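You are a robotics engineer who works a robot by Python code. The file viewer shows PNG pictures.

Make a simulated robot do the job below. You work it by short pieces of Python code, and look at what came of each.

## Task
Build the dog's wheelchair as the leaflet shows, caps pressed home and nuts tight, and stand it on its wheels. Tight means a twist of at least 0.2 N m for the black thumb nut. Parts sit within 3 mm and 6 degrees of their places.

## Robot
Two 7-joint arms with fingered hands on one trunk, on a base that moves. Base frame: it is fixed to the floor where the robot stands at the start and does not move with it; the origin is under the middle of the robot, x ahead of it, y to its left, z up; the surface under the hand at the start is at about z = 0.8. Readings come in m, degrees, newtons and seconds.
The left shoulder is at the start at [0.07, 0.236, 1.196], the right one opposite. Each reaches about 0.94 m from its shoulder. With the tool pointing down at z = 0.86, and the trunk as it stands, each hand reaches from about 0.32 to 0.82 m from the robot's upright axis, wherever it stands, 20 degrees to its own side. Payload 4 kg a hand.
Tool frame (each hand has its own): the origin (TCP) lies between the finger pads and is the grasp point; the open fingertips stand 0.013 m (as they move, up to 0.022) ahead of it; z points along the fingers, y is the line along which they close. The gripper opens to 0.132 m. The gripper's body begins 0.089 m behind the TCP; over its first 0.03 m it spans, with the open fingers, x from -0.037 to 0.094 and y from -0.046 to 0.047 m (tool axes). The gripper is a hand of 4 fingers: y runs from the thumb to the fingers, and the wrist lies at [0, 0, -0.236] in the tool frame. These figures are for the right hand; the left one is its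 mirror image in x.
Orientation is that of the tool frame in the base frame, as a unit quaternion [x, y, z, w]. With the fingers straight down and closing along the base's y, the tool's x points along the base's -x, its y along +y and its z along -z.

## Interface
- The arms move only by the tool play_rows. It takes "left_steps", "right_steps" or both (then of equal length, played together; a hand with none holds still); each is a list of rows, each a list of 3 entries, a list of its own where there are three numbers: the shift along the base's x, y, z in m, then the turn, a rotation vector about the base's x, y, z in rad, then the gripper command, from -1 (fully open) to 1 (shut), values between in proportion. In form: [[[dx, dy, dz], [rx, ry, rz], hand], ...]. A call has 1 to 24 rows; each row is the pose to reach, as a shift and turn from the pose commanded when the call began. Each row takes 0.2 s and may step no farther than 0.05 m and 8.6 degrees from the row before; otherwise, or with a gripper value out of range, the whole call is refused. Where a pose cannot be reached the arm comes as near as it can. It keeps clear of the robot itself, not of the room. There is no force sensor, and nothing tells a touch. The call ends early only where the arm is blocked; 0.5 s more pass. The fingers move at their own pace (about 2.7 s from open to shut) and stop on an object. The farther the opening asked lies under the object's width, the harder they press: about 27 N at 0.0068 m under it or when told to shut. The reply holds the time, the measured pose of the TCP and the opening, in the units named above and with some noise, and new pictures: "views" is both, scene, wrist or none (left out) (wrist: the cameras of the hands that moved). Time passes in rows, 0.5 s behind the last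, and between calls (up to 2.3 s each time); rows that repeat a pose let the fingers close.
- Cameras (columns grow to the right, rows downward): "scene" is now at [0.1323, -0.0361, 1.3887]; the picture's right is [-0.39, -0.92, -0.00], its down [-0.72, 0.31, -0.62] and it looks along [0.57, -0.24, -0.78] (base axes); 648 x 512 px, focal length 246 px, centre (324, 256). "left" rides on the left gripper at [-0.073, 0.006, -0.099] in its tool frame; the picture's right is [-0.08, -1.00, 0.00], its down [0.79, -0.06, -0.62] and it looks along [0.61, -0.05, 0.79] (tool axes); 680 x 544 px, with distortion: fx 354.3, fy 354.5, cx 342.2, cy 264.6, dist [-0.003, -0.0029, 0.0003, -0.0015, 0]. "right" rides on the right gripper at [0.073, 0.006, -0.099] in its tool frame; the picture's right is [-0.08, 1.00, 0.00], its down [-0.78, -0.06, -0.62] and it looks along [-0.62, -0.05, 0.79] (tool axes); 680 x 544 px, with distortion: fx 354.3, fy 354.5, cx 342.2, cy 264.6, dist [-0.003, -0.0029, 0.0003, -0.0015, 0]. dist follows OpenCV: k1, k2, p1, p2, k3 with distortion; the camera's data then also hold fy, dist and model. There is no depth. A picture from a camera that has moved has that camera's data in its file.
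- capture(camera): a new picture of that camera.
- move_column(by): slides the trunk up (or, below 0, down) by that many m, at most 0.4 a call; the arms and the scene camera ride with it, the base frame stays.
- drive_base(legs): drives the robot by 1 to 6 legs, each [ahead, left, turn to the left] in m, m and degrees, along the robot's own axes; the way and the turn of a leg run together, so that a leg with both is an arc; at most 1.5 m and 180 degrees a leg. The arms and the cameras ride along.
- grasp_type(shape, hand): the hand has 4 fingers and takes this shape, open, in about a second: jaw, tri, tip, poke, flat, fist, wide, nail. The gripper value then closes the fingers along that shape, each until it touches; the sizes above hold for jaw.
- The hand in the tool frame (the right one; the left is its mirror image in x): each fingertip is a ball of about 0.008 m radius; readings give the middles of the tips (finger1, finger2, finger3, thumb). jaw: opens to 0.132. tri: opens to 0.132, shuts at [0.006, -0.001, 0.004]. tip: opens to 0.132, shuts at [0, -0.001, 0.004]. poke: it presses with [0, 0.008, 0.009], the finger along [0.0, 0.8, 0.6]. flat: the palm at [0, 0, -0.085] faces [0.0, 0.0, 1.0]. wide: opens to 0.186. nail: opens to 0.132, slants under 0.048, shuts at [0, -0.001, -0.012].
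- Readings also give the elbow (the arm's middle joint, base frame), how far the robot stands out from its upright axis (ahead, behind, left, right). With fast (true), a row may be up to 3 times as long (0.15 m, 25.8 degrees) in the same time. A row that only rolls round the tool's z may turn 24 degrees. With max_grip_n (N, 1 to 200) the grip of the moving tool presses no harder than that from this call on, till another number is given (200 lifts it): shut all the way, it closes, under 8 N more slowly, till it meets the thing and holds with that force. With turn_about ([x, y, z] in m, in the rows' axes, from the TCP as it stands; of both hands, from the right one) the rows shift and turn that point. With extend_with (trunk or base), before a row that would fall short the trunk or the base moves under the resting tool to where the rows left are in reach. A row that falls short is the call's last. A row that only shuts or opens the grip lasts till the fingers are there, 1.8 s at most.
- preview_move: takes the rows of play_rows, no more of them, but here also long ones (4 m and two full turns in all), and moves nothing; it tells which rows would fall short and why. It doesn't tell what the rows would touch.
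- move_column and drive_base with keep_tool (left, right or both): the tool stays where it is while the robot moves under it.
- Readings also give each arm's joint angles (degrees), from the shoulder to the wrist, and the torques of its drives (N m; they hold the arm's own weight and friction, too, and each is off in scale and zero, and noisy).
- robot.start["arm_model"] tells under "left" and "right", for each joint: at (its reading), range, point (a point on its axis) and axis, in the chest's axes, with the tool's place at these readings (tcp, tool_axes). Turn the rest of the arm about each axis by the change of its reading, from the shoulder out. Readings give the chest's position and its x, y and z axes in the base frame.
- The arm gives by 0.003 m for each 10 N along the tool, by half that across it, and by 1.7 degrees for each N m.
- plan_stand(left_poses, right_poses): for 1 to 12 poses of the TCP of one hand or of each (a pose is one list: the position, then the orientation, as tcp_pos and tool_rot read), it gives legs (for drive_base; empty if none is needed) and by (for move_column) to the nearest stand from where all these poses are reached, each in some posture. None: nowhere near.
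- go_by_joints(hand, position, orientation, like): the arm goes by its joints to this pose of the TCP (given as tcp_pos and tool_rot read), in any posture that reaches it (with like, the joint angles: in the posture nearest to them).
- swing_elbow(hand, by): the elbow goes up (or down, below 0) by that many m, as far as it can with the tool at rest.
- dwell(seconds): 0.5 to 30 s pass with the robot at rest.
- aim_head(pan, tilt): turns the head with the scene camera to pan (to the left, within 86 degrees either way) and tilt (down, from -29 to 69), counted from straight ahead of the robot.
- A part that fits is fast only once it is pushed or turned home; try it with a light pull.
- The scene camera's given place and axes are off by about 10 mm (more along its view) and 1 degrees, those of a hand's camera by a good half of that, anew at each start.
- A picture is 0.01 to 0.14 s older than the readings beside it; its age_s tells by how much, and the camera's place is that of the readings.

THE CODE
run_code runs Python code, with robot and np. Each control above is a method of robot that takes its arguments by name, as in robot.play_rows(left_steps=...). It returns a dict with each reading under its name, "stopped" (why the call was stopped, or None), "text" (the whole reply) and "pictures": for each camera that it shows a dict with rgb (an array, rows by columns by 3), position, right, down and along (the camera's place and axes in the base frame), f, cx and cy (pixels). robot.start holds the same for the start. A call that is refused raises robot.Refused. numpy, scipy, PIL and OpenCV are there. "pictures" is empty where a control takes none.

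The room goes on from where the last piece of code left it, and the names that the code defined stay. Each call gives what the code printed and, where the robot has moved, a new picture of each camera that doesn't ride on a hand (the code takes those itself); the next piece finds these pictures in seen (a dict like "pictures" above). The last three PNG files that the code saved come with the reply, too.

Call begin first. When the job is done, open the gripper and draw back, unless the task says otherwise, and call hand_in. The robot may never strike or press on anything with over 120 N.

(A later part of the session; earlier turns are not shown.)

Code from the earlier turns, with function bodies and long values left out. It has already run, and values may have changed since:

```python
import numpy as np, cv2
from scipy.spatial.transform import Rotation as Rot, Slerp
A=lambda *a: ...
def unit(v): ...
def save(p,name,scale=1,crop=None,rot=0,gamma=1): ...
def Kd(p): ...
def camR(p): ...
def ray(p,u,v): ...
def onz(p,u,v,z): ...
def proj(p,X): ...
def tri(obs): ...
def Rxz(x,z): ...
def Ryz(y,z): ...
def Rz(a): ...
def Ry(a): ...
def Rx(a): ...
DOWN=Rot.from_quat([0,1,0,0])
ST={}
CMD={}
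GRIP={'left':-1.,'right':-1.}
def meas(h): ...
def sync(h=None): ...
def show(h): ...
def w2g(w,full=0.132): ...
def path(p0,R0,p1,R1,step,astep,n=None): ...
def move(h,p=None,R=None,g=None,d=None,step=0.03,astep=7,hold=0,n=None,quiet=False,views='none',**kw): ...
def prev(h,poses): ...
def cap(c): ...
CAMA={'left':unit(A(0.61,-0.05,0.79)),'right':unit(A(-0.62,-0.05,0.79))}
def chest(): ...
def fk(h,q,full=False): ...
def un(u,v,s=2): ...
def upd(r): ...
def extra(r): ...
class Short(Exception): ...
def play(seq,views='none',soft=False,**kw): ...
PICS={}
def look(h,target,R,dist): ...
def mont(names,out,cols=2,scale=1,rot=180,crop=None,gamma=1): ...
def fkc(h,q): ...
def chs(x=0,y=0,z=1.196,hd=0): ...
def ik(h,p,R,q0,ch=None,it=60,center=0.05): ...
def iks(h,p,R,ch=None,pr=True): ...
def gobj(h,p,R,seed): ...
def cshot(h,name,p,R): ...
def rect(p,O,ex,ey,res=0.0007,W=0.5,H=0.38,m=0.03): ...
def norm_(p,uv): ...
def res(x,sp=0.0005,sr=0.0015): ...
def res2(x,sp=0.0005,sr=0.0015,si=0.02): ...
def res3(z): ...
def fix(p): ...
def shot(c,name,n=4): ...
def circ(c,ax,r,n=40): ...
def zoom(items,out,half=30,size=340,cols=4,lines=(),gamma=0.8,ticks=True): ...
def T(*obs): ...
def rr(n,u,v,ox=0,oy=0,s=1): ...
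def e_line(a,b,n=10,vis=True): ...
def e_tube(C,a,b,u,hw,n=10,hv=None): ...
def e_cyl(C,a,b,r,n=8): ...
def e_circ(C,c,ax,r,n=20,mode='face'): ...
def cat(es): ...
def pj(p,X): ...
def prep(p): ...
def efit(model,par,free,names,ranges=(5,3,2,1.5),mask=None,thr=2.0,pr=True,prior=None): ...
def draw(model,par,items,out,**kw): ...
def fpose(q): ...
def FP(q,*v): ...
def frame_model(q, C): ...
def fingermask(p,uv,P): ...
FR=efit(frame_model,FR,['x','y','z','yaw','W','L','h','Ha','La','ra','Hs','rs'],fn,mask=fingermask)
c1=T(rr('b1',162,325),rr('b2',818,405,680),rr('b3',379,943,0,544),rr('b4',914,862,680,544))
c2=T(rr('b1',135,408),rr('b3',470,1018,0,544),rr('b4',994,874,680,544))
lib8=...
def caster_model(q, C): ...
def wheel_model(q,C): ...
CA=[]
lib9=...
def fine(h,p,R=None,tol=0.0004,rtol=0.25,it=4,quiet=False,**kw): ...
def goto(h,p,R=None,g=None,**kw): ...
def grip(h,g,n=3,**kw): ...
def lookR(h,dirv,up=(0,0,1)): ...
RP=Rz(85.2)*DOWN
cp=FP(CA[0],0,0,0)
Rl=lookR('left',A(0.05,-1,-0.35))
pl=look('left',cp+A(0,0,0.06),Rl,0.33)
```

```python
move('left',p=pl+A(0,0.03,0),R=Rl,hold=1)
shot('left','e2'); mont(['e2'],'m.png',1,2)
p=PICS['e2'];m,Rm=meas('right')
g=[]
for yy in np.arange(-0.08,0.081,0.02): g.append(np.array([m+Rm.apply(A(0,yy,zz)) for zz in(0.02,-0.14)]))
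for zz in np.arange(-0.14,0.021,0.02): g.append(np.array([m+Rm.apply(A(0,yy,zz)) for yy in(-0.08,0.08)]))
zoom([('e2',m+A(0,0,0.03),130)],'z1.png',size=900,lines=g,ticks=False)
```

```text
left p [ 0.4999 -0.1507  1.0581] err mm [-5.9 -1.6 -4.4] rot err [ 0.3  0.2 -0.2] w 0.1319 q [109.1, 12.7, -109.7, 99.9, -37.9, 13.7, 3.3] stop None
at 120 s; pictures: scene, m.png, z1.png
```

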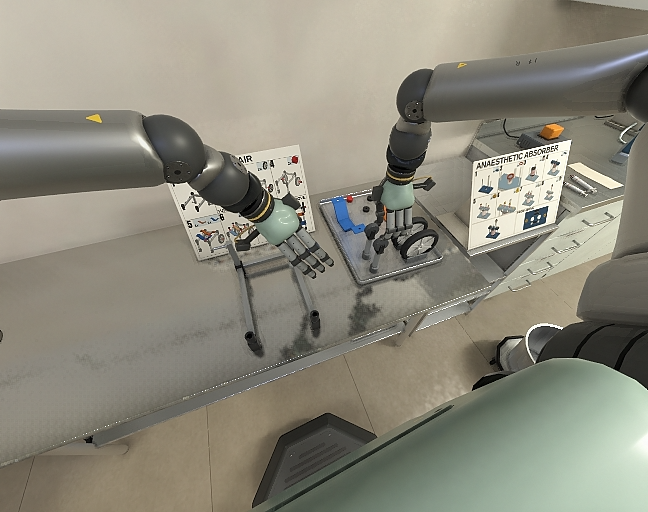

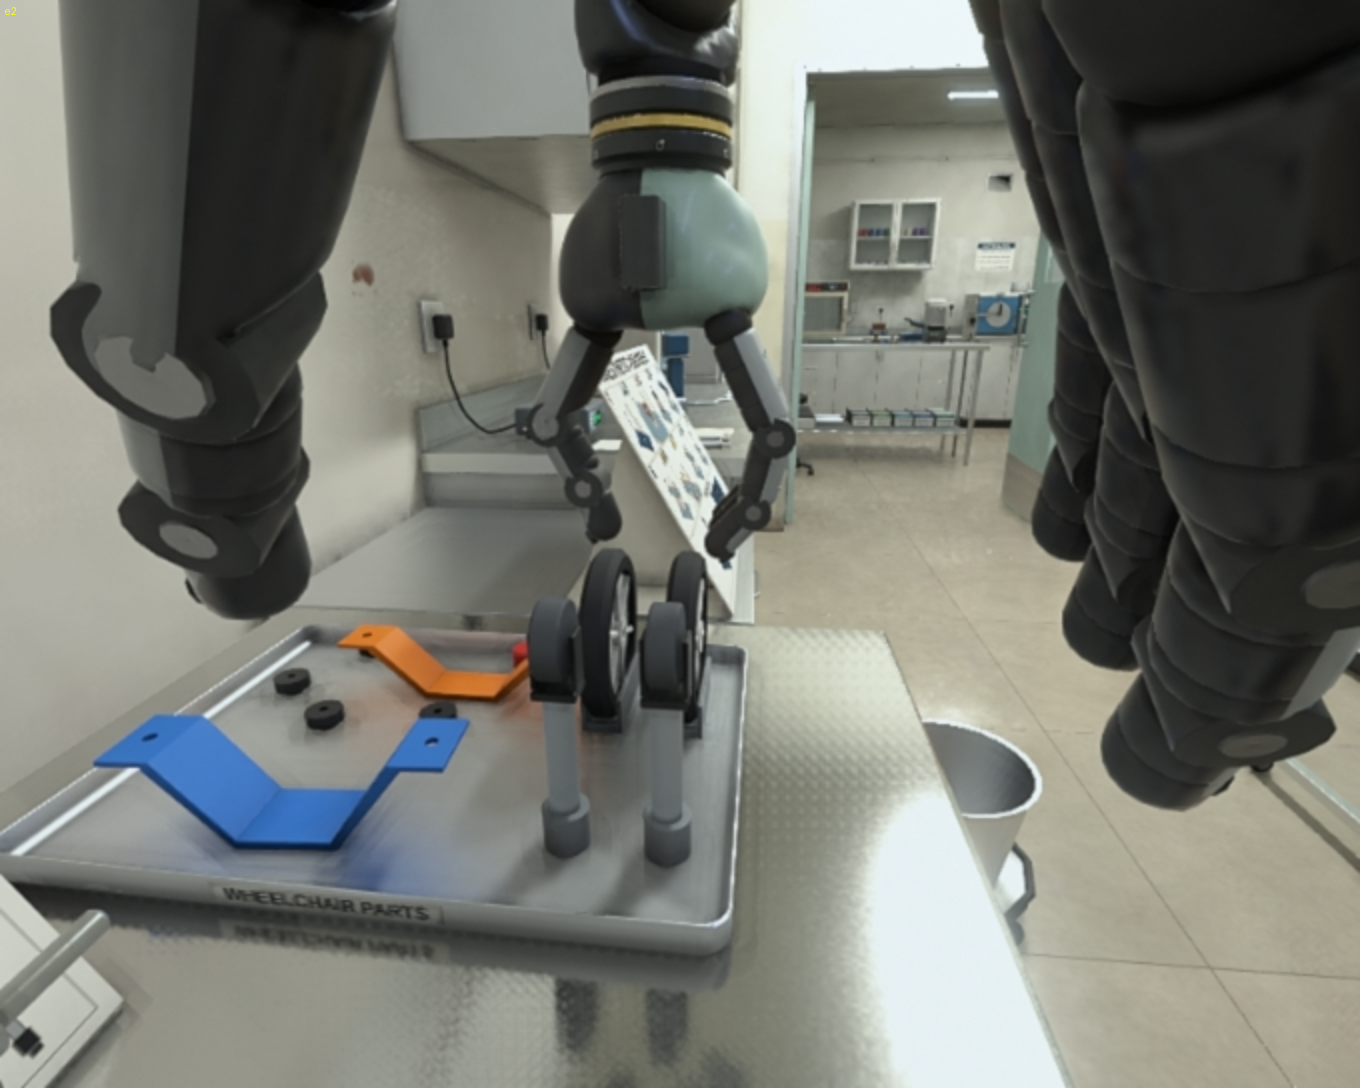

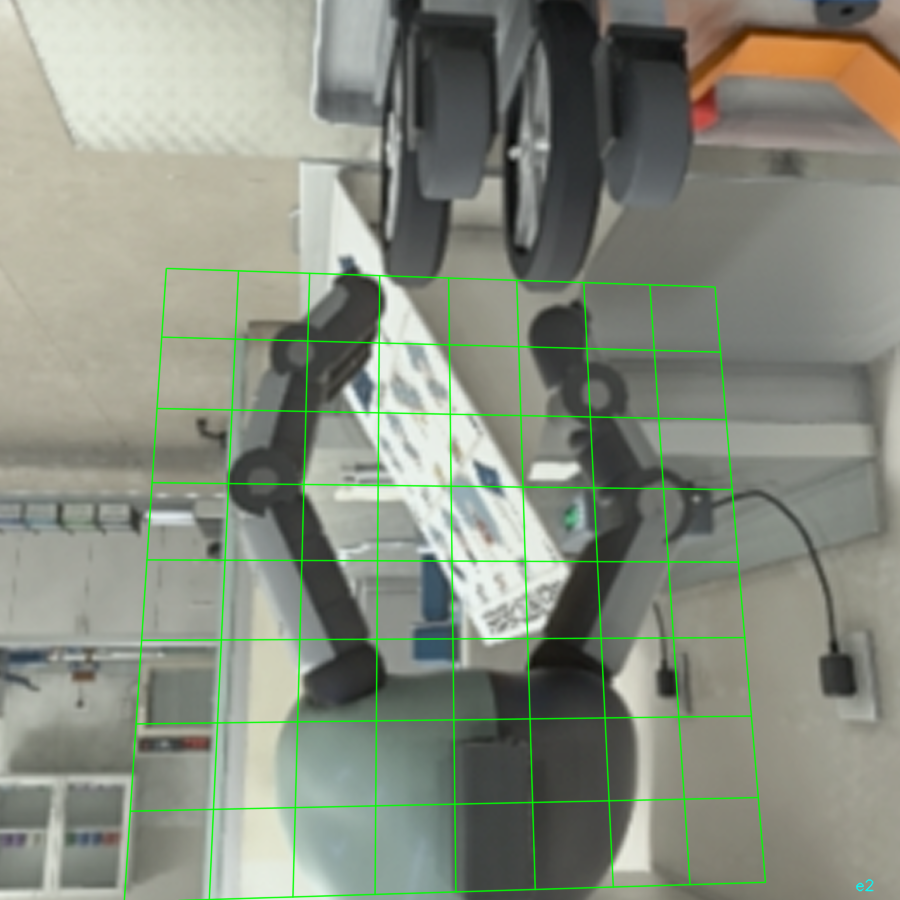

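```python
grip('right',w2g(0.032))
ax=RP.apply(A(0,1,0))
goto('right',cp+ax*0.002+A(0,0,0.035),RP)
goto('right',cp+ax*0.002+A(0,0,0.001),RP,step=0.008)
shot('left','e3');shot('right','e4')
zoom([('e3',cp,80),('e4',cp,200)],'z1.png',size=680)
```

```text
grip right 0.0316 [[0.0234, 0.0249, 0.0067], [-0.0001, 0.0239, 0.0062], [-0.0236, 0.0241, 0.0059], [0.0008, -0.025, 0.0028]] [0.5157, -0.3755, 1.004]
fine right [ 0.5151 -0.3759  0.9726] err [ 1.5 -1.   0.8] [-0.  -0.2 -0.1] it 3 w 0.0316
fine right [ 0.5129 -0.3749  0.9372] err [-0.7  0.  -0.6] [-0.2  0.2 -0.3] it 3 w 0.0316
at 129 s; pictures: scene, z1.png
```

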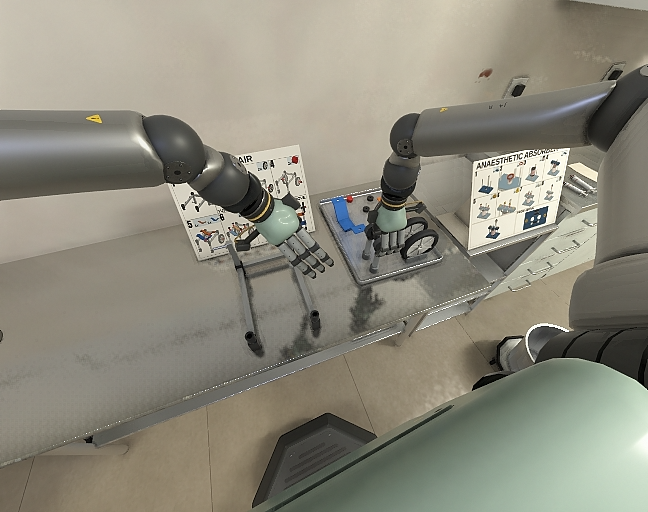

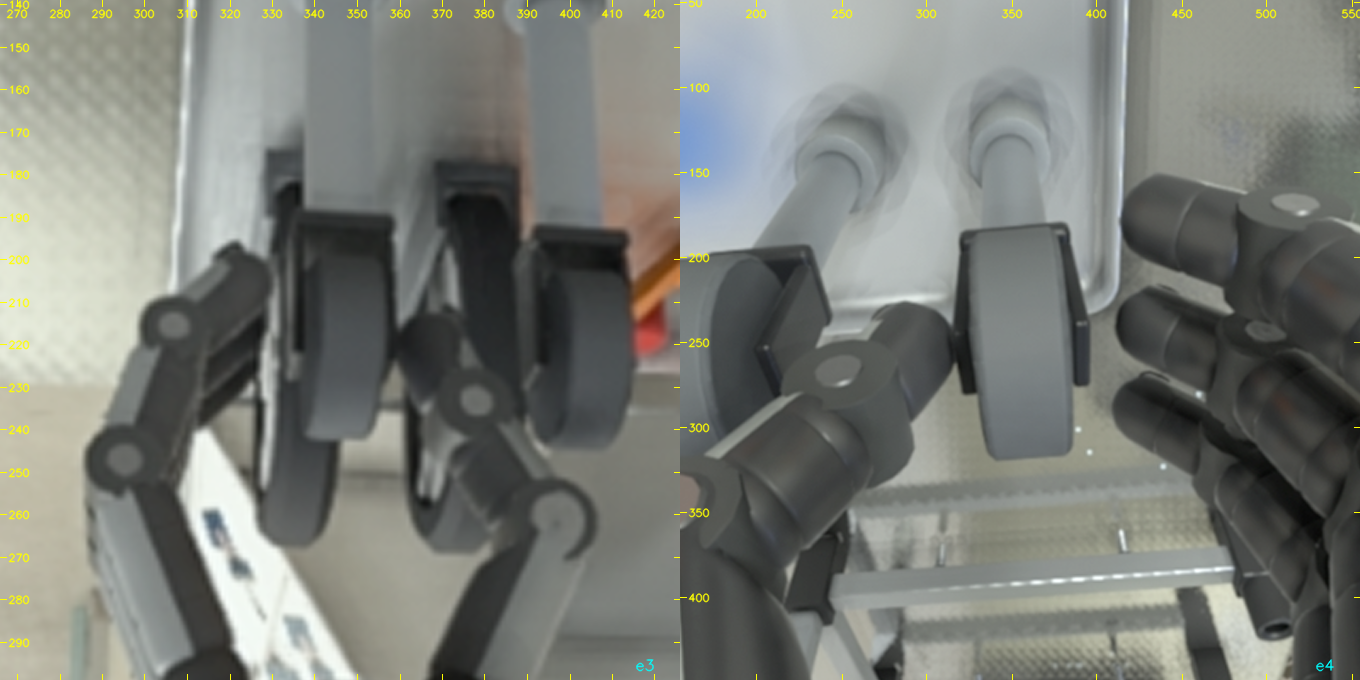

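```python
move('right',d=-ax*0.003+A(0,0,-0.001),hold=1)
grip('right',1.0,max_grip_n=20); show('right')
shot('right','e5')
for i in range(3): move('right',d=A(0,0,0.012),step=0.004)
move('right',d=A(0,0,0.03),step=0.01)
print(ST['right_fingertips'])
shot('left','e6');shot('right','e7')
zoom([('e6',cp+A(0,0,0.02),100),('e5',(340,230),200),('e7',(340,230),200)],'z1.png',size=560)
```

```text
right p [ 0.5165 -0.3761  0.9374] err mm [-0.1 -0.9  0.6] rot err [-0.1  0.1 -0.3] w 0.0316 q [110.5, 55.1, -127.6, 99.9, -67.9, 7.7, -42.5] stop None
grip right 0.0196 [[0.0225, 0.0123, 0.0047], [0.0008, 0.0171, 0.0055], [-0.023, 0.0121, 0.005], [0.0001, -0.0211, 0.0032]] [0.5162, -0.3762, 0.9372]
right p [ 0.5162 -0.3762  0.9372] err mm [-0.4 -1.   0.4] rot err [-0.1  0.1 -0.3] w 0.0196 q [110.5, 55.2, -127.6, 99.9, -67.9, 7.7, -42.5] stop None
right p [ 0.5154 -0.3766  0.9506] err mm [-1.2 -1.4  1.8] rot err [-0.1  0.1 -0.3] w 0.0195 q [112.0, 55.5, -127.1, 100.2, -69.6, 8.6, -42.7] stop None
right p [ 0.5162 -0.3774  0.9616] err mm [-0.4 -2.2  0.8] rot err [-0.1  0.1 -0.3] w 0.0195 q [113.2, 55.8, -126.6, 100.6, -71.0, 9.2, -42.7] stop None
right p [ 0.5169 -0.3768  0.9729] err mm [ 0.3 -1.6  0.1] rot err [-0.1  0.1 -0.3] w 0.0195 q [114.3, 55.9, -126.0, 100.7, -72.4, 10.0, -42.7] stop None
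right p [ 0.5159 -0.3772  1.0022] err mm [-0.7 -2.  -0.6] rot err [-0.1  0.1 -0.3] w 0.0195 q [117.4, 56.3, -124.6, 101.2, -76.1, 12.1, -43.0] stop None
[[0.0225, 0.0123, 0.0047], [0.0008, 0.0171, 0.0055], [-0.023, 0.0121, 0.005], [0.0001, -0.0211, 0.0032]]
at 135 s; pictures: scene, z1.png
```

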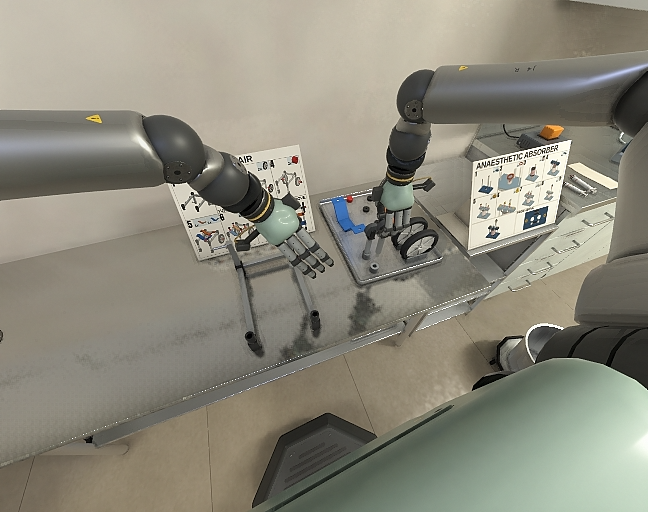

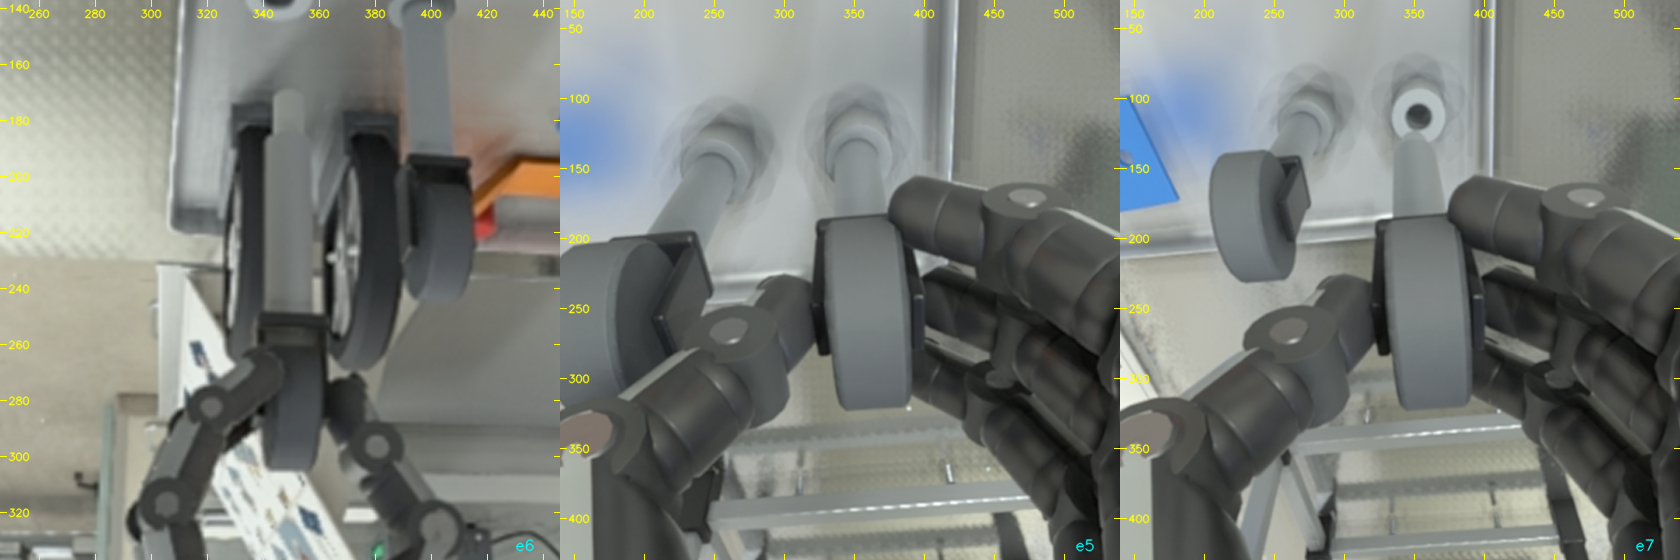

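```python
sL=FP(FR,-FR['L'],FR['W'],FR['Hs']); sR=FP(FR,-FR['L'],-FR['W'],FR['Hs']); print(sL,sR)
Rl=lookR('left',A(0.15,-1,-0.3)); pl=look('left',sL+A(0,0,0.035),Rl,0.22); print(pl)
move('left',p=A(0.45,0.22,1.05),R=Rl,quiet=True); move('left',p=pl,R=Rl,hold=1)
RI=Rz(-3.3)*DOWN
move('right',p=A(0.48,-0.30,1.06),quiet=True)
move('right',p=A(sL[0],sL[1],1.05),R=RI)
goto('right',A(sL[0],sL[1],1.02),RI)
shot('left','f1');shot('right','f2')
mont(['f1','f2'],'m.png',2,1.2)
```

```text
[0.4255 0.0419 0.8703] [ 0.4158 -0.1278  0.8703]
[0.4116 0.1345 0.9303]
left p [0.4085 0.1339 0.9316] err mm [-3.1 -0.6  1.3] rot err [ 0.1  0.4 -0.2] w 0.1319 q [100.2, 63.9, -125.5, 128.7, -33.4, 1.7, -28.7] stop None
right p [0.4247 0.0441 1.0533] err mm [-0.8  2.2  3.3] rot err [-0.2 -0.1  0.1] w 0.0192 q [116.6, 4.7, -105.5, 107.0, -69.7, 21.3, 105.7] stop None
fine right [0.4234 0.0421 1.0184] err [-2.1  0.2 -1.6] [ 0.1 -0.   0.1] it 3 w 0.0192
at 149 s; pictures: scene, m.png
```

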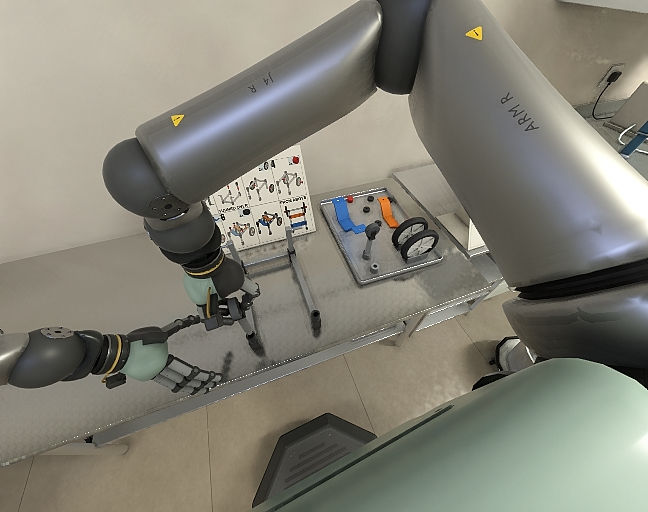

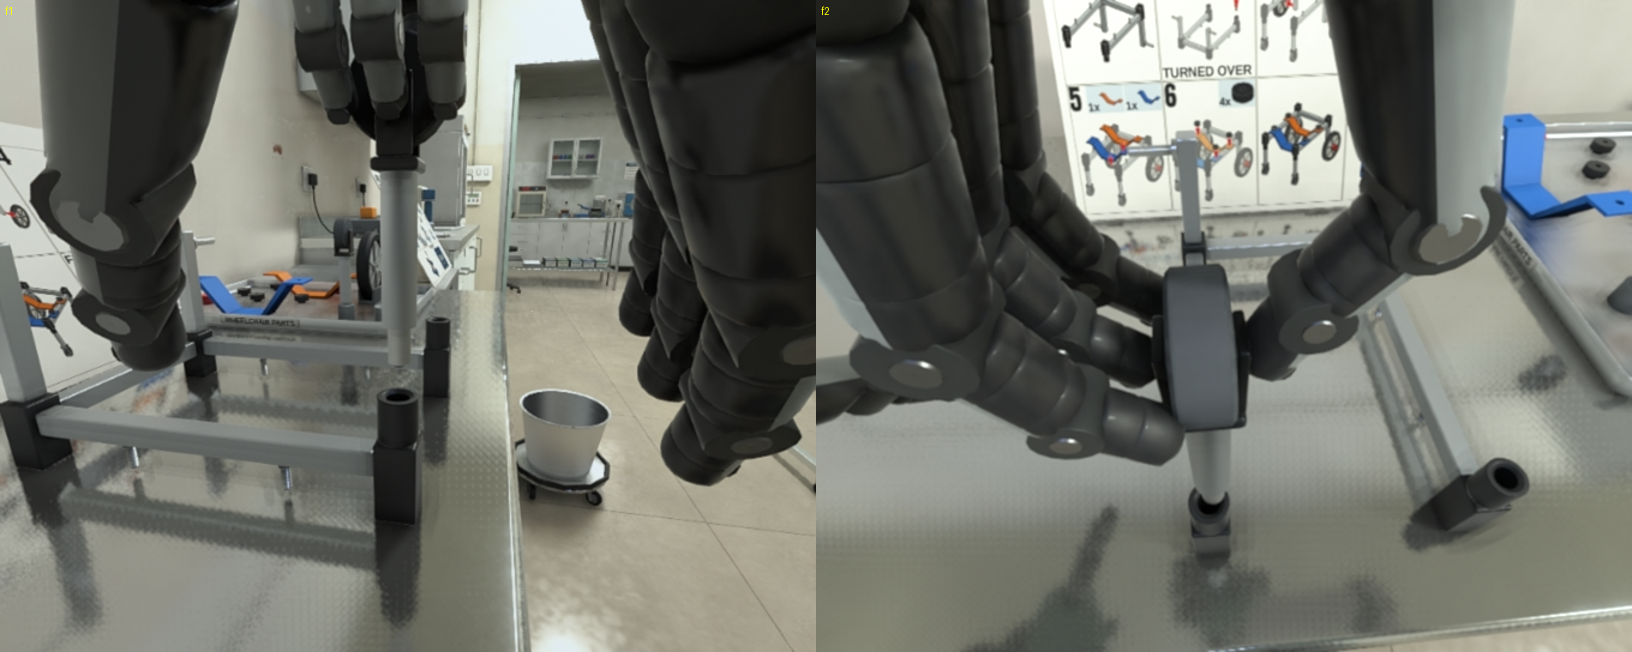

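```python
p0=CMD['right'][0].copy()
for dx in [0,0,0.5,1,1.5,2,2.5,3,3,2.5,2,1.5,1,0.5,0,0]:
    move('right',p=p0+A(dx/1000,0,0),quiet=True)
    print(dx,np.round((meas('right')[0]-p0)*1000,1),ST['right_joint angles'],ST['chest position'],ST['time'])
```

```text
0 [-2.1 -0.  -1.6] [113.3, 4.3, -108.4, 107.2, -67.3, 17.2, 105.9] [0.004, 0.0011, 1.2957] 149.2
0 [-2.1 -0.  -1.6] [113.3, 4.3, -108.4, 107.2, -67.3, 17.2, 105.9] [0.004, 0.0012, 1.2957] 149.5
0.5 [ 0.6 -0.2 -2.6] [113.2, 4.3, -108.5, 107.2, -67.2, 17.1, 105.8] [0.004, 0.0012, 1.2957] 150.0
1 [ 1.8 -1.3 -2. ] [113.2, 4.3, -108.5, 107.1, -67.2, 17.1, 105.7] [0.0039, 0.0012, 1.2957] 150.5
1.5 [ 0.5 -0.6 -1.9] [113.2, 4.4, -108.5, 107.2, -67.3, 17.1, 105.8] [0.004, 0.0012, 1.2957] 151.0
2 [ 2.  -1.4 -1.9] [113.2, 4.4, -108.6, 106.9, -67.3, 17.2, 105.5] [0.0041, 0.0012, 1.2957] 151.6
2.5 [ 2.4 -1.5 -1.7] [113.2, 4.4, -108.6, 106.9, -67.3, 17.2, 105.4] [0.004, 0.0012, 1.2957] 152.0
3 [ 2.3 -1.5 -1.8] [113.2, 4.4, -108.6, 106.9, -67.3, 17.2, 105.4] [0.004, 0.0012, 1.2957] 152.3
3 [ 2.2 -1.5 -1.8] [113.2, 4.4, -108.6, 106.9, -67.3, 17.2, 105.4] [0.004, 0.0012, 1.2957] 152.6
2.5 [ 2.2 -1.5 -1.8] [113.2, 4.4, -108.6, 106.9, -67.3, 17.2, 105.4] [0.004, 0.0012, 1.2957] 152.9
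2 [ 2.4 -2.2 -1.8] [113.2, 4.5, -108.6, 107.1, -67.3, 17.1, 105.4] [0.004, 0.0011, 1.2957] 153.6
1.5 [ 2.4 -2.1 -1.7] [113.2, 4.5, -108.6, 107.1, -67.3, 17.1, 105.5] [0.0039, 0.0012, 1.2957] 153.8
1 [ 0.8 -2.7 -0.8] [113.2, 4.6, -108.5, 107.3, -67.3, 17.1, 105.7] [0.004, 0.0011, 1.2957] 154.3
0.5 [ 2.2 -1.5 -1.4] [113.2, 4.5, -108.5, 107.1, -67.3, 17.1, 105.6] [0.004, 0.0012, 1.2957] 154.8
0 [ 2.  -1.  -1.3] [113.2, 4.4, -108.5, 107.1, -67.4, 17.1, 105.6] [0.004, 0.0012, 1.2957] 155.3
0 [ 1.6 -0.8 -2.3] [113.2, 4.4, -108.5, 107.1, -67.4, 17.1, 105.6] [0.004, 0.0012, 1.2957] 155.6
at 156 s; pictures: scene
```

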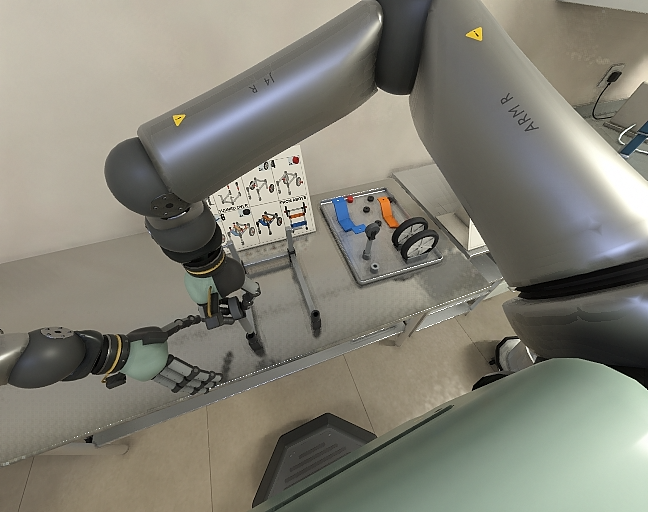

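```python
lib10 = r'''
def caster2(q,C):
    # origin at the peg's tip
    o,M=fpose(q);P=lambda *v:o+M@A(*v);X,Y,Z=M.T;es=[];H=q['H']
    es+=e_cyl(C,P(0,0,0.024),P(0,0,0.090),q['rt'],20)
    side=abs(unit(C-o)@Z)<0.6
    es+=[(a,b,c&side) for a,b,c in e_cyl(C,P(0,0,0.003),P(0,0,0.016),q['rp'],8)]
    es+=[(a,b,c&side) for a,b,c in e_circ(C,P(0,0,0),-Z,q['rp']-0.001,16,'sil')]
    for s in(1,-1):
        Pp,Tg,vis=e_circ(C,P(s*q['hw'],0,H),s*X,q['rw'],48,'sil')[0]
        es.append((Pp,Tg,vis&((Pp-o)@Z>H-0.005)&(not side)))
    return es
def socket_model(q,C):
    c=A(q['x'],q['y'],q['z']);Z=A(0,0,1)
    side=abs(unit(C-c)@Z)<0.6
    es=e_cyl(C,c-Z*0.016,c-Z*0.002,q['rs'],10)
    Pp,Tg,vis=e_circ(C,c,Z,q['rs'],40,'all')[0]
    d=unit((C-c)*A(1,1,0));k=(Pp-c)@d/q['rs']
    es.append((Pp,Tg,(k<0)&(k>-0.6)))
    return es
def dither(h,amp=0.003,**kw):
    p,R=CMD[h];s=[]
    for k,a in enumerate((1,0.75,0.5,0.3)):
        for d in(A(1,1,.7),A(-1,1,-.7),A(-1,-1,.7),A(1,-1,-.7))[:]:
            s.append((p+d*a*amp*0.7,R,GRIP[h]))
    s+=[(p,R,GRIP[h])]*2
    return play({h:s},**kw)
'''
open('lib10.py','w').write(lib10); exec(lib10)
def pegcheck(s,tag,q0=None,show_=True):
    shot('left',tag+'l');shot('right',tag+'r');m,Rm=meas('right')
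    q=dict(x=m[0],y=m[1]-0.002,z=m[2]-0.133,rx=0,ry=0,yaw=86.7,H=0.133,rt=0.0089,rp=0.006,hw=0.0079,rw=0.0215)
    if q0: q.update(q0)
    q=efit(caster2,q,['x','y','z','rx','ry','yaw','H','rp'],[tag+'l',tag+'r'],ranges=(6,3,2,1.5),prior=dict(H=0.002,rp=0.0005))
    so=efit(socket_model,dict(x=s[0],y=s[1],z=s[2],rs=0.012),['x','y','z'],[tag+'l',tag+'r'],ranges=(4,2,1.5),prior=dict(z=0.001))
    d=A(so['x']-q['x'],so['y']-q['y'],so['z']-q['z']);print('socket - peg',np.round(d*1000,1),'axis',fpose(q)[1][:,2])
    if show_: draw(lambda _,C:caster2(q,C)+socket_model(so,C),None,[(tag+'l',s+A(0,0,0.02),70),(tag+'r',s+A(0,0,0.09),130)],'z1.png',size=680)
    return q,so,d
q,so,d=pegcheck(sL,'g1')
```

```text
n 123 mad px 0.34 {'x': 0.4285, 'y': 0.0383, 'z': 0.8822, 'rx': -0.9505, 'ry': 0.3748, 'yaw': 87.3793, 'H': 0.1367, 'rp': 0.0054}
n 43 mad px 0.49 {'x': 0.4252, 'y': 0.0422, 'z': 0.8711}
socket - peg [ -3.3   3.9 -11.2] axis [-0.0163  0.0073  0.9998]
at 156 s; pictures: z1.png
```

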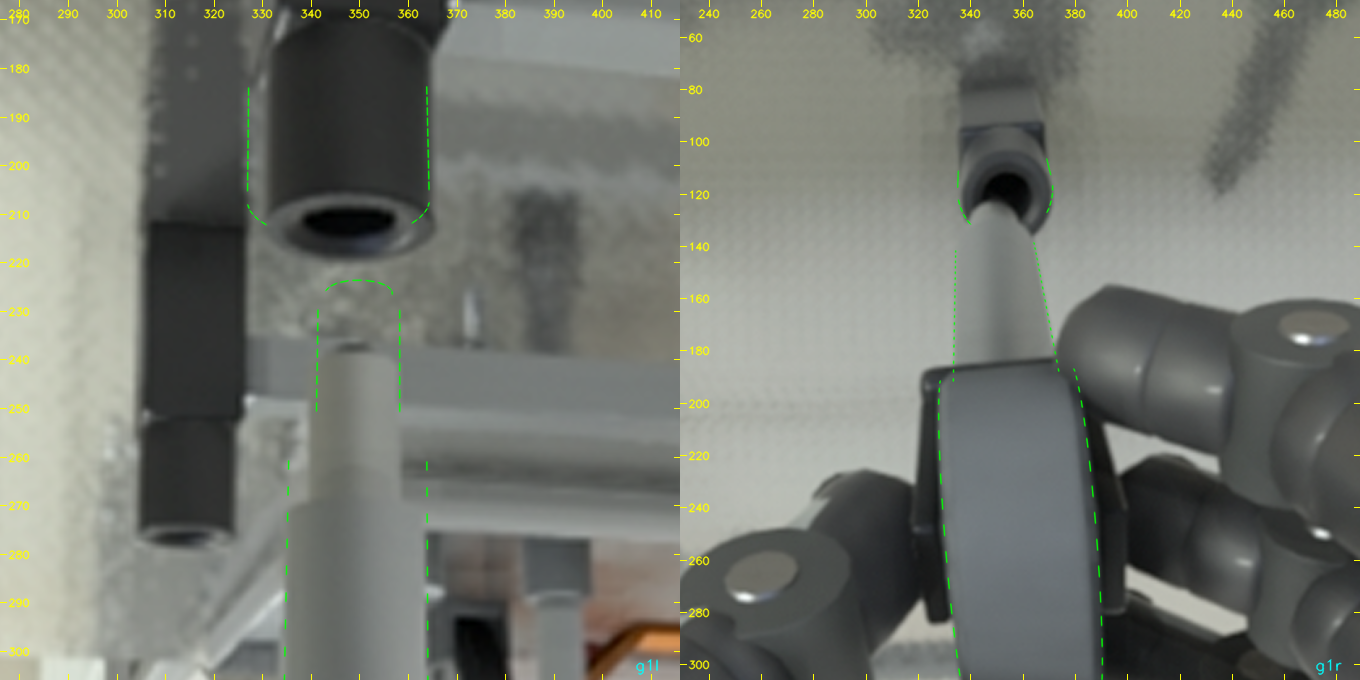

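```python
def pegcheck(s,tag,q0=None,show_=True):
    shot('left',tag+'l');shot('right',tag+'r');m,Rm=meas('right')
    q=dict(x=m[0]+0.001,y=m[1]-0.003,z=m[2]-0.131,rx=-0.5,ry=0.3,yaw=87,H=0.1315,rt=0.0089,rp=0.0059,hw=0.0079,rw=0.0215)
    if q0: q.update(q0)
    q=efit(caster2,q,['x','y','z','rx','ry','yaw'],[tag+'l',tag+'r'],ranges=(4,2.5,1.5),prior=dict(z=0.001))
    so=efit(socket_model,dict(x=s[0]+0.001,y=s[1],z=s[2],rs=0.0112),['x','y'],[tag+'l',tag+'r'],ranges=(2.5,2,1.5))
    d=A(so['x']-q['x'],so['y']-q['y'],so['z']-q['z']);print('socket - peg',np.round(d*1000,1),'axis',fpose(q)[1][:,2])
    if show_: draw(lambda _,C:caster2(q,C)+socket_model(so,C),None,[(tag+'l',s+A(0,0,0.02),70),(tag+'r',s+A(0,0,0.09),130)],'z1.png',size=680)
    return q,so,d
move('right',d=A(0.0005,0.0025,-0.010),step=0.005);dither('right',0.002);show('right')
q,so,d=pegcheck(sL,'g2')
```

```text
right p [0.428  0.0426 1.0077] err mm [ 2.  -1.8 -2.3] rot err [ 0.  0. -0.] w 0.0192 q [112.1, 3.8, -109.1, 106.5, -67.0, 16.0, 105.6] stop None
right p [0.4253 0.0427 1.0084] err mm [-0.7 -1.7 -1.6] rot err [ 0.1 -0.   0.1] w 0.0192 q [111.9, 3.9, -108.8, 106.7, -67.2, 15.9, 105.6] stop None
n 119 mad px 0.27 {'x': 0.4274, 'y': 0.0404, 'z': 0.8767, 'rx': -0.4022, 'ry': 0.29, 'yaw': 88.0629}
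n 54 mad px 0.53 {'x': 0.4269, 'y': 0.0424}
socket - peg [-0.5  2.  -6.4] axis [-0.0068  0.0053  1.    ]
at 160 s; pictures: scene, z1.png
```

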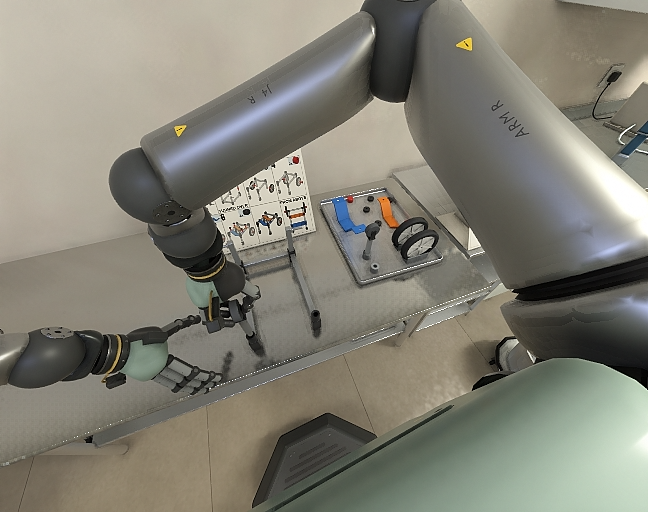

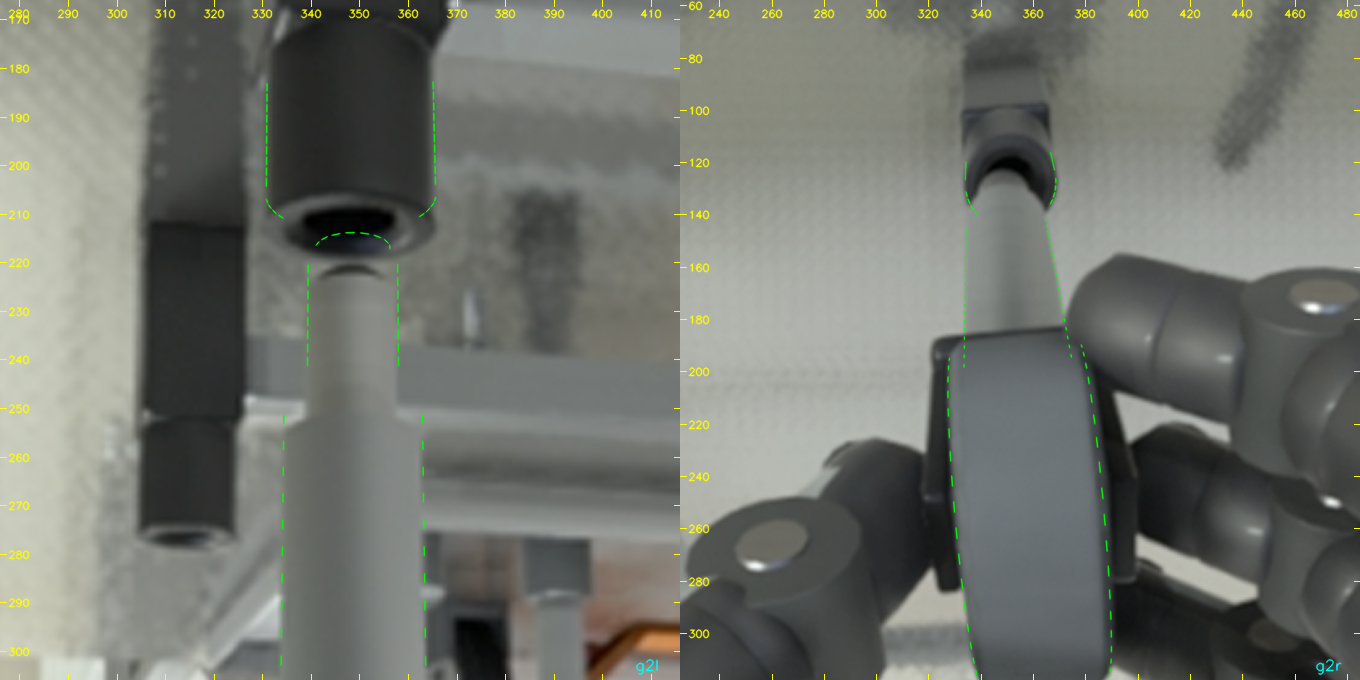

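```python
move('right',d=A(-0.0003,0.002,-0.003),R=Rz(-1)*CMD['right'][1],step=0.005);dither('right',0.0015);show('right')
its=[]
for i in range(4):
    move('right',d=A(0,0,-0.005),step=0.002); shot('left','h%d'%i,2); its.append(('h%d'%i,sL+A(0,0,0.0),60)); print(ST['right_joint torques'])
zoom(its,'z1.png',size=400)
```

```text
right p [0.4257 0.0442 1.0062] err mm [-0.  -2.2 -0.8] rot err [ 0.3 -0.   0.1] w 0.0192 q [111.4, 3.8, -108.8, 106.4, -67.1, 15.4, 106.5] stop None
right p [0.4261 0.0438 1.0054] err mm [ 0.4 -2.6 -1.6] rot err [ 0.3 -0.1  0.3] w 0.0187 q [111.9, 3.8, -109.3, 106.8, -66.4, 15.5, 106.8] stop None
right p [0.4259 0.045  1.0031] err mm [ 0.2 -1.4  1.1] rot err [ 0.3 -0.1  0.1] w 0.019 q [111.5, 3.6, -109.5, 106.5, -66.3, 15.3, 106.7] stop None
[15.88, 2.07, 6.08, -3.35, 0.03, -0.08, 0.07]
right p [0.4263 0.0451 1.0006] err mm [ 0.6 -1.3  3.6] rot err [ 0.3 -0.2  0.1] w 0.0194 q [111.4, 3.6, -109.6, 106.4, -66.2, 15.0, 106.6] stop None
[12.31, 0.79, 3.76, -1.93, 0.23, -0.15, 0.11]
right p [0.4273 0.0456 0.9992] err mm [ 1.6 -0.8  7.2] rot err [ 0.4 -0.2  0.2] w 0.0207 q [111.1, 3.3, -109.6, 106.0, -66.3, 14.8, 106.5] stop None
[8.97, -0.35, 0.58, -1.69, 0.42, -0.01, 0.05]
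right p [0.4264 0.0457 0.9888] err mm [ 0.7 -0.7  1.8] rot err [ 0.3 -0.   0.2] w 0.0193 q [110.1, 3.0, -110.3, 106.0, -65.8, 13.8, 106.6] stop None
[14.57, 2.49, 5.02, -2.55, 0.28, -0.15, 0.12]
at 168 s; pictures: scene, z1.png
```

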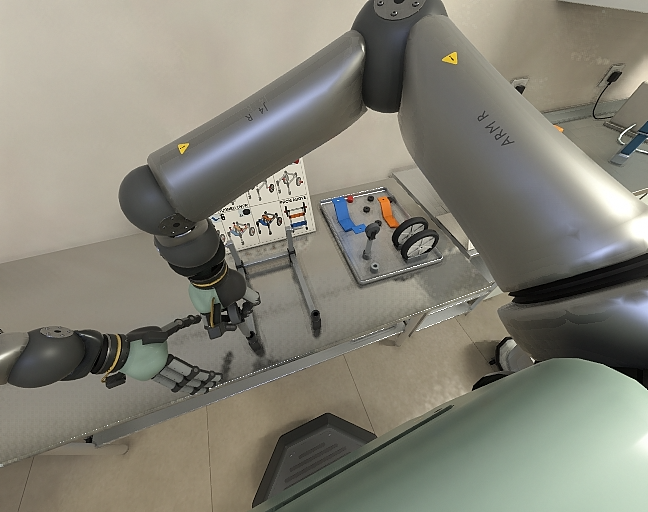

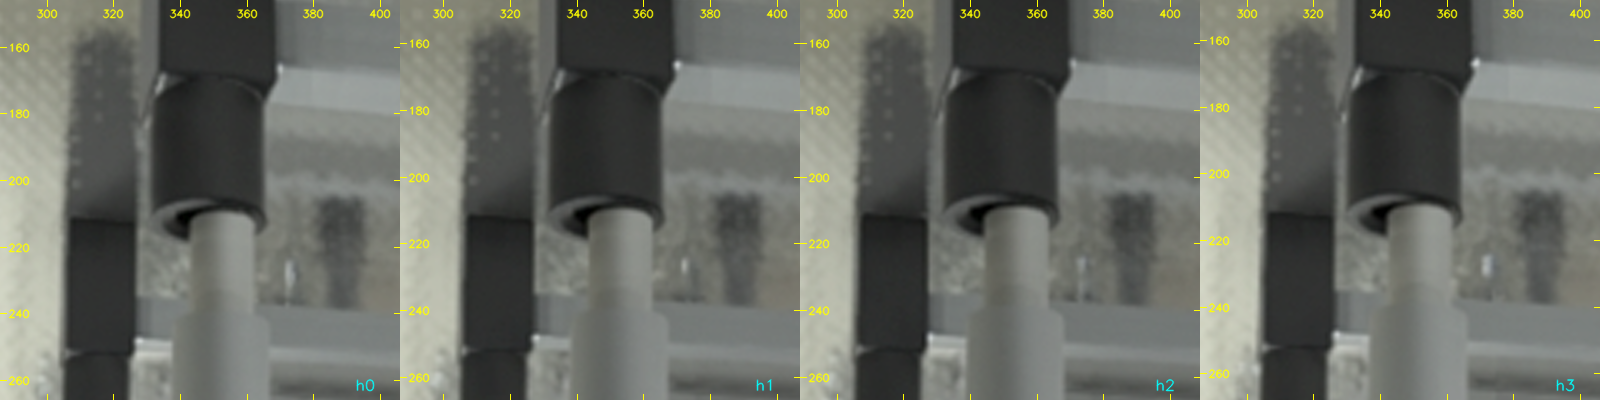

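```python
move('right',d=A(0,0,0.012),step=0.004); print(ST['right_fingertips'])
shot('left','g3l');shot('right','g3r')
zoom([('g3l',sL+A(0,0,0.07),150),('g3r',sL+A(0,0,0.09),130),('g2l',sL+A(0,0,0.07),150),('g2r',sL+A(0,0,0.09),130)],'z1.png',size=680,cols=2)
```

```text
right p [0.4249 0.0452 0.998 ] err mm [-0.8 -1.2 -1. ] rot err [0.3 0.1 0.2] w 0.0183 q [110.9, 3.5, -109.5, 106.5, -66.5, 14.7, 106.6] stop None
[[0.0232, 0.0097, 0.0046], [0.0005, 0.0179, 0.0045], [-0.0231, 0.0068, 0.0046], [0.0001, -0.0191, 0.0017]]
at 169 s; pictures: scene, z1.png
```

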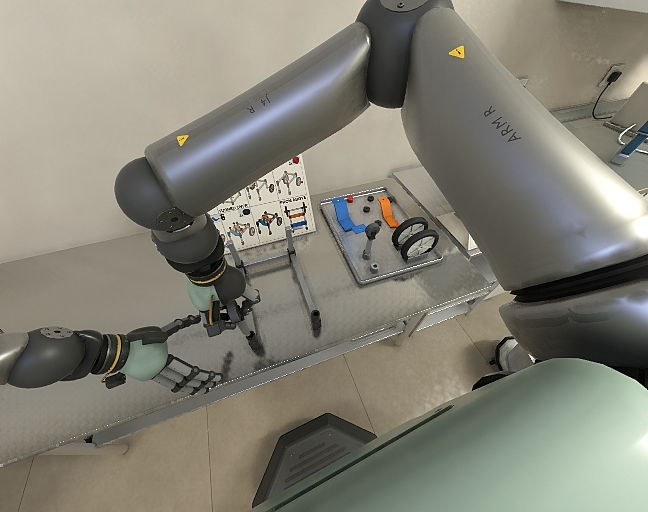

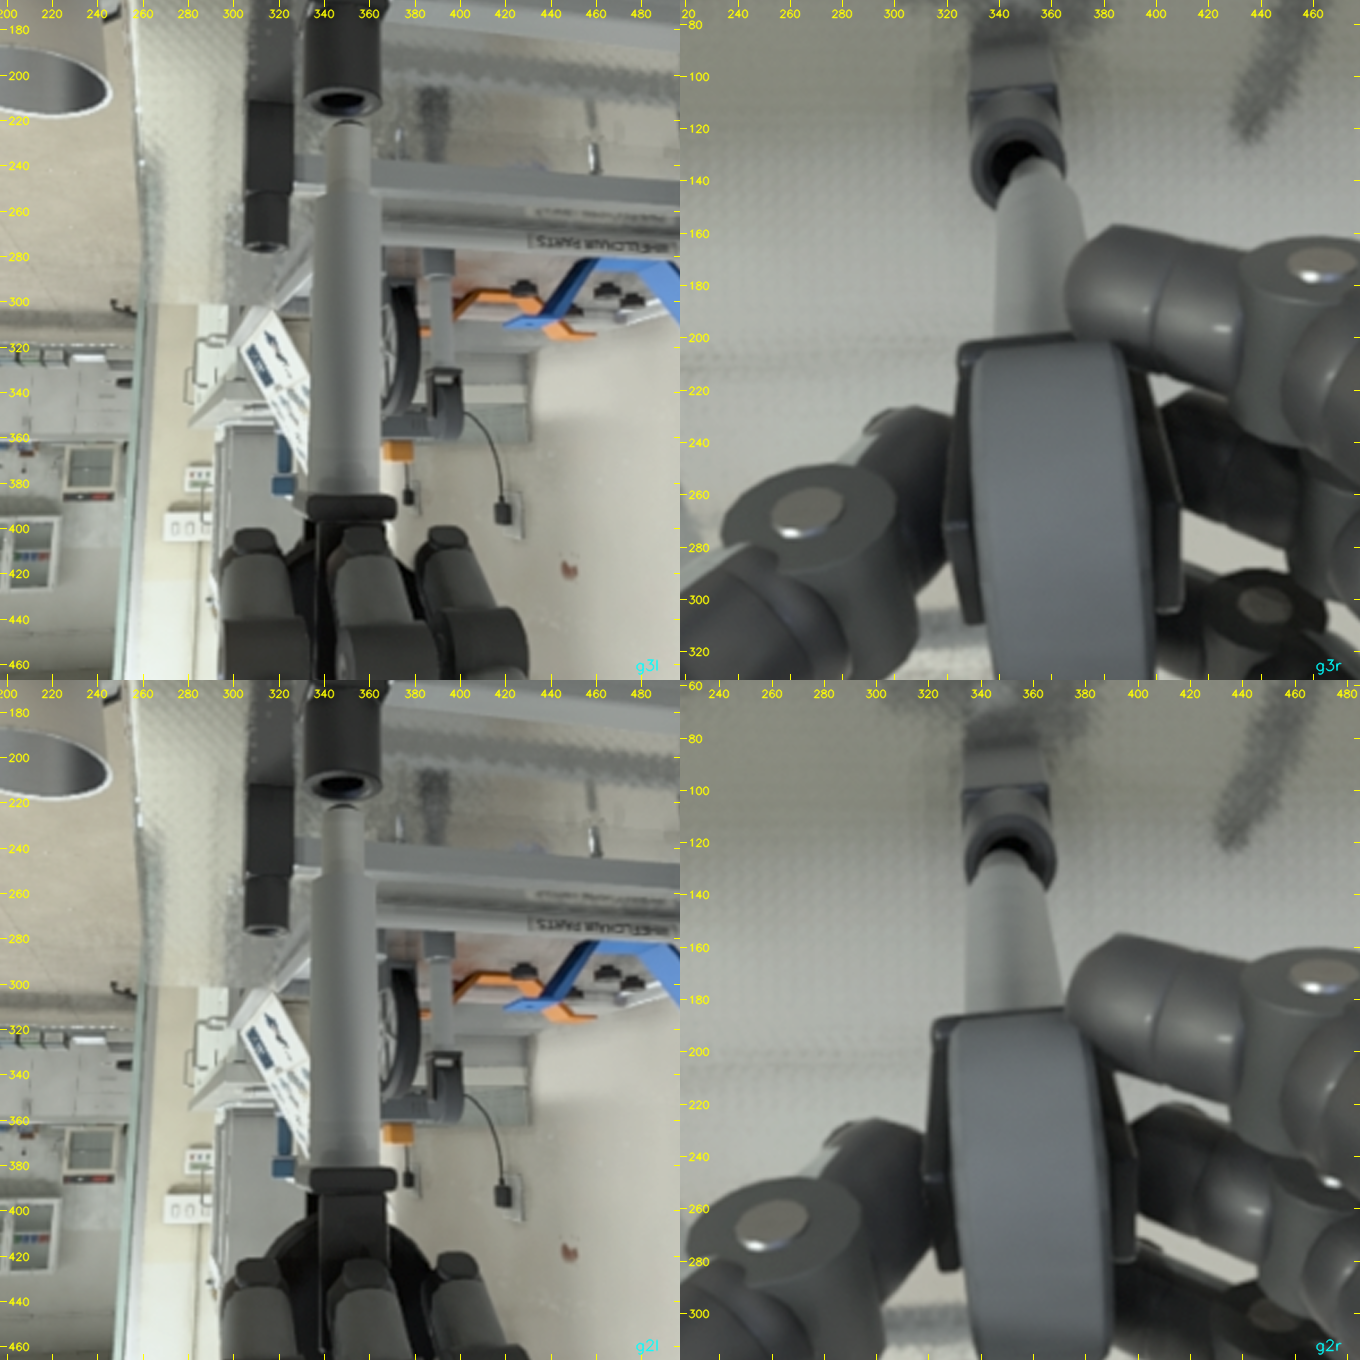

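```python
m=meas('right')[0]
q,so,d=pegcheck(sL,'g3',dict(x=0.428,y=0.0475,z=0.8785))
```

```text
n 97 mad px 0.37 {'x': 0.4282, 'y': 0.046, 'z': 0.8796, 'rx': -1.6457, 'ry': 0.7749, 'yaw': 86.5382}
n 49 mad px 0.66 {'x': 0.4266, 'y': 0.0427}
socket - peg [-1.6 -3.2 -9.3] axis [-0.0279  0.0152  0.9995]
at 169 s; pictures: z1.png
```

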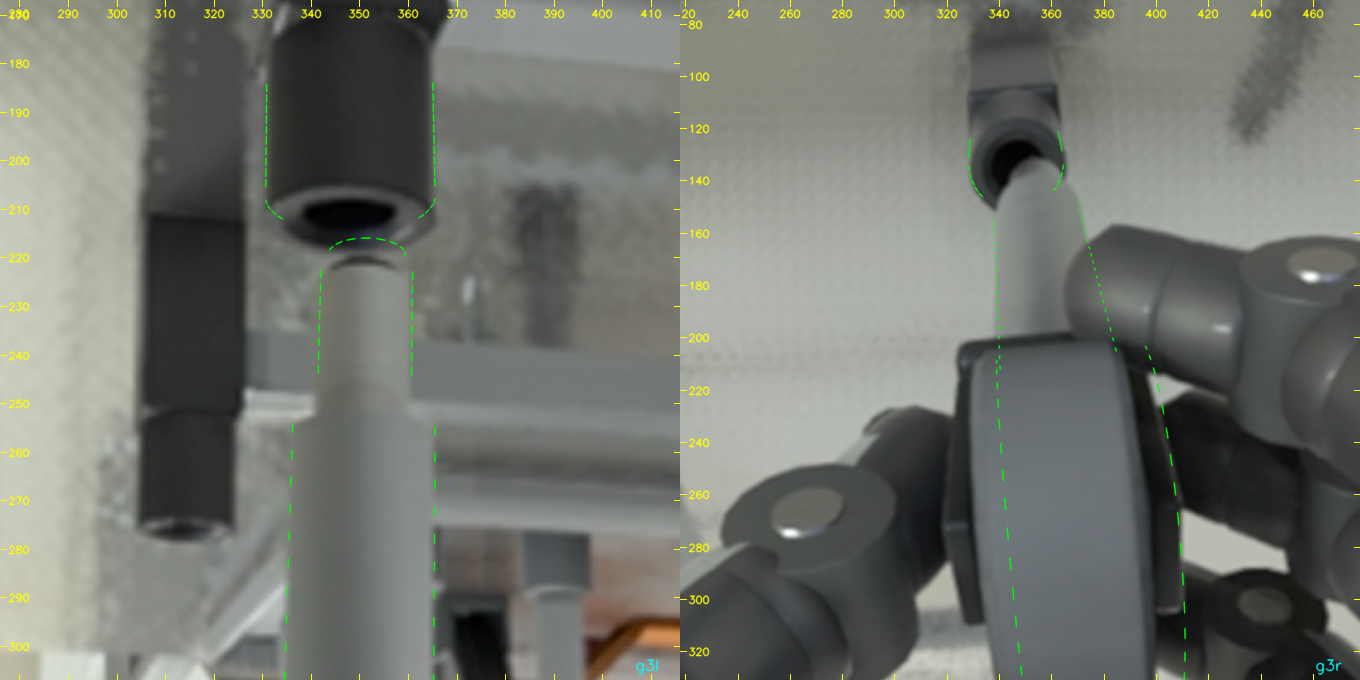

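```python
def nudge(h,d=(0,0,0),rv=(0,0,0),about=None,**kw):
    p,R=CMD[h];dR=Rot.from_rotvec(rv,degrees=True);m=meas(h)[0]
    off=A(0,0,0) if about is None else (m-np.array(about))
    return move(h,p=p+np.array(d)+dR.apply(off)-off,R=dR*R,**kw)
nudge('right',A(-0.0016,-0.004,-0.004),(-0.4,1.4,0),A(0.428,0.046,0.88),step=0.003,hold=2)
m=meas('right')[0]
q,so,d=pegcheck(sL,'g4',dict(x=0.4266,y=0.0427,z=0.8765,rx=0,ry=0))
```

```text
right p [0.4277 0.0413 0.9939] err mm [ 0.7 -1.9 -1.1] rot err [ 0.3 -0.4  0.2] w 0.0178 q [110.4, 3.5, -110.0, 105.3, -66.6, 15.8, 105.4] stop None
n 98 mad px 0.35 {'x': 0.4268, 'y': 0.0423, 'z': 0.8792, 'rx': -0.1251, 'ry': 0.0357, 'yaw': 85.0435}
n 45 mad px 0.58 {'x': 0.4265, 'y': 0.0417}
socket - peg [-0.3 -0.6 -8.9] axis [-0.0021  0.0008  1.    ]
at 170 s; pictures: scene, z1.png
```

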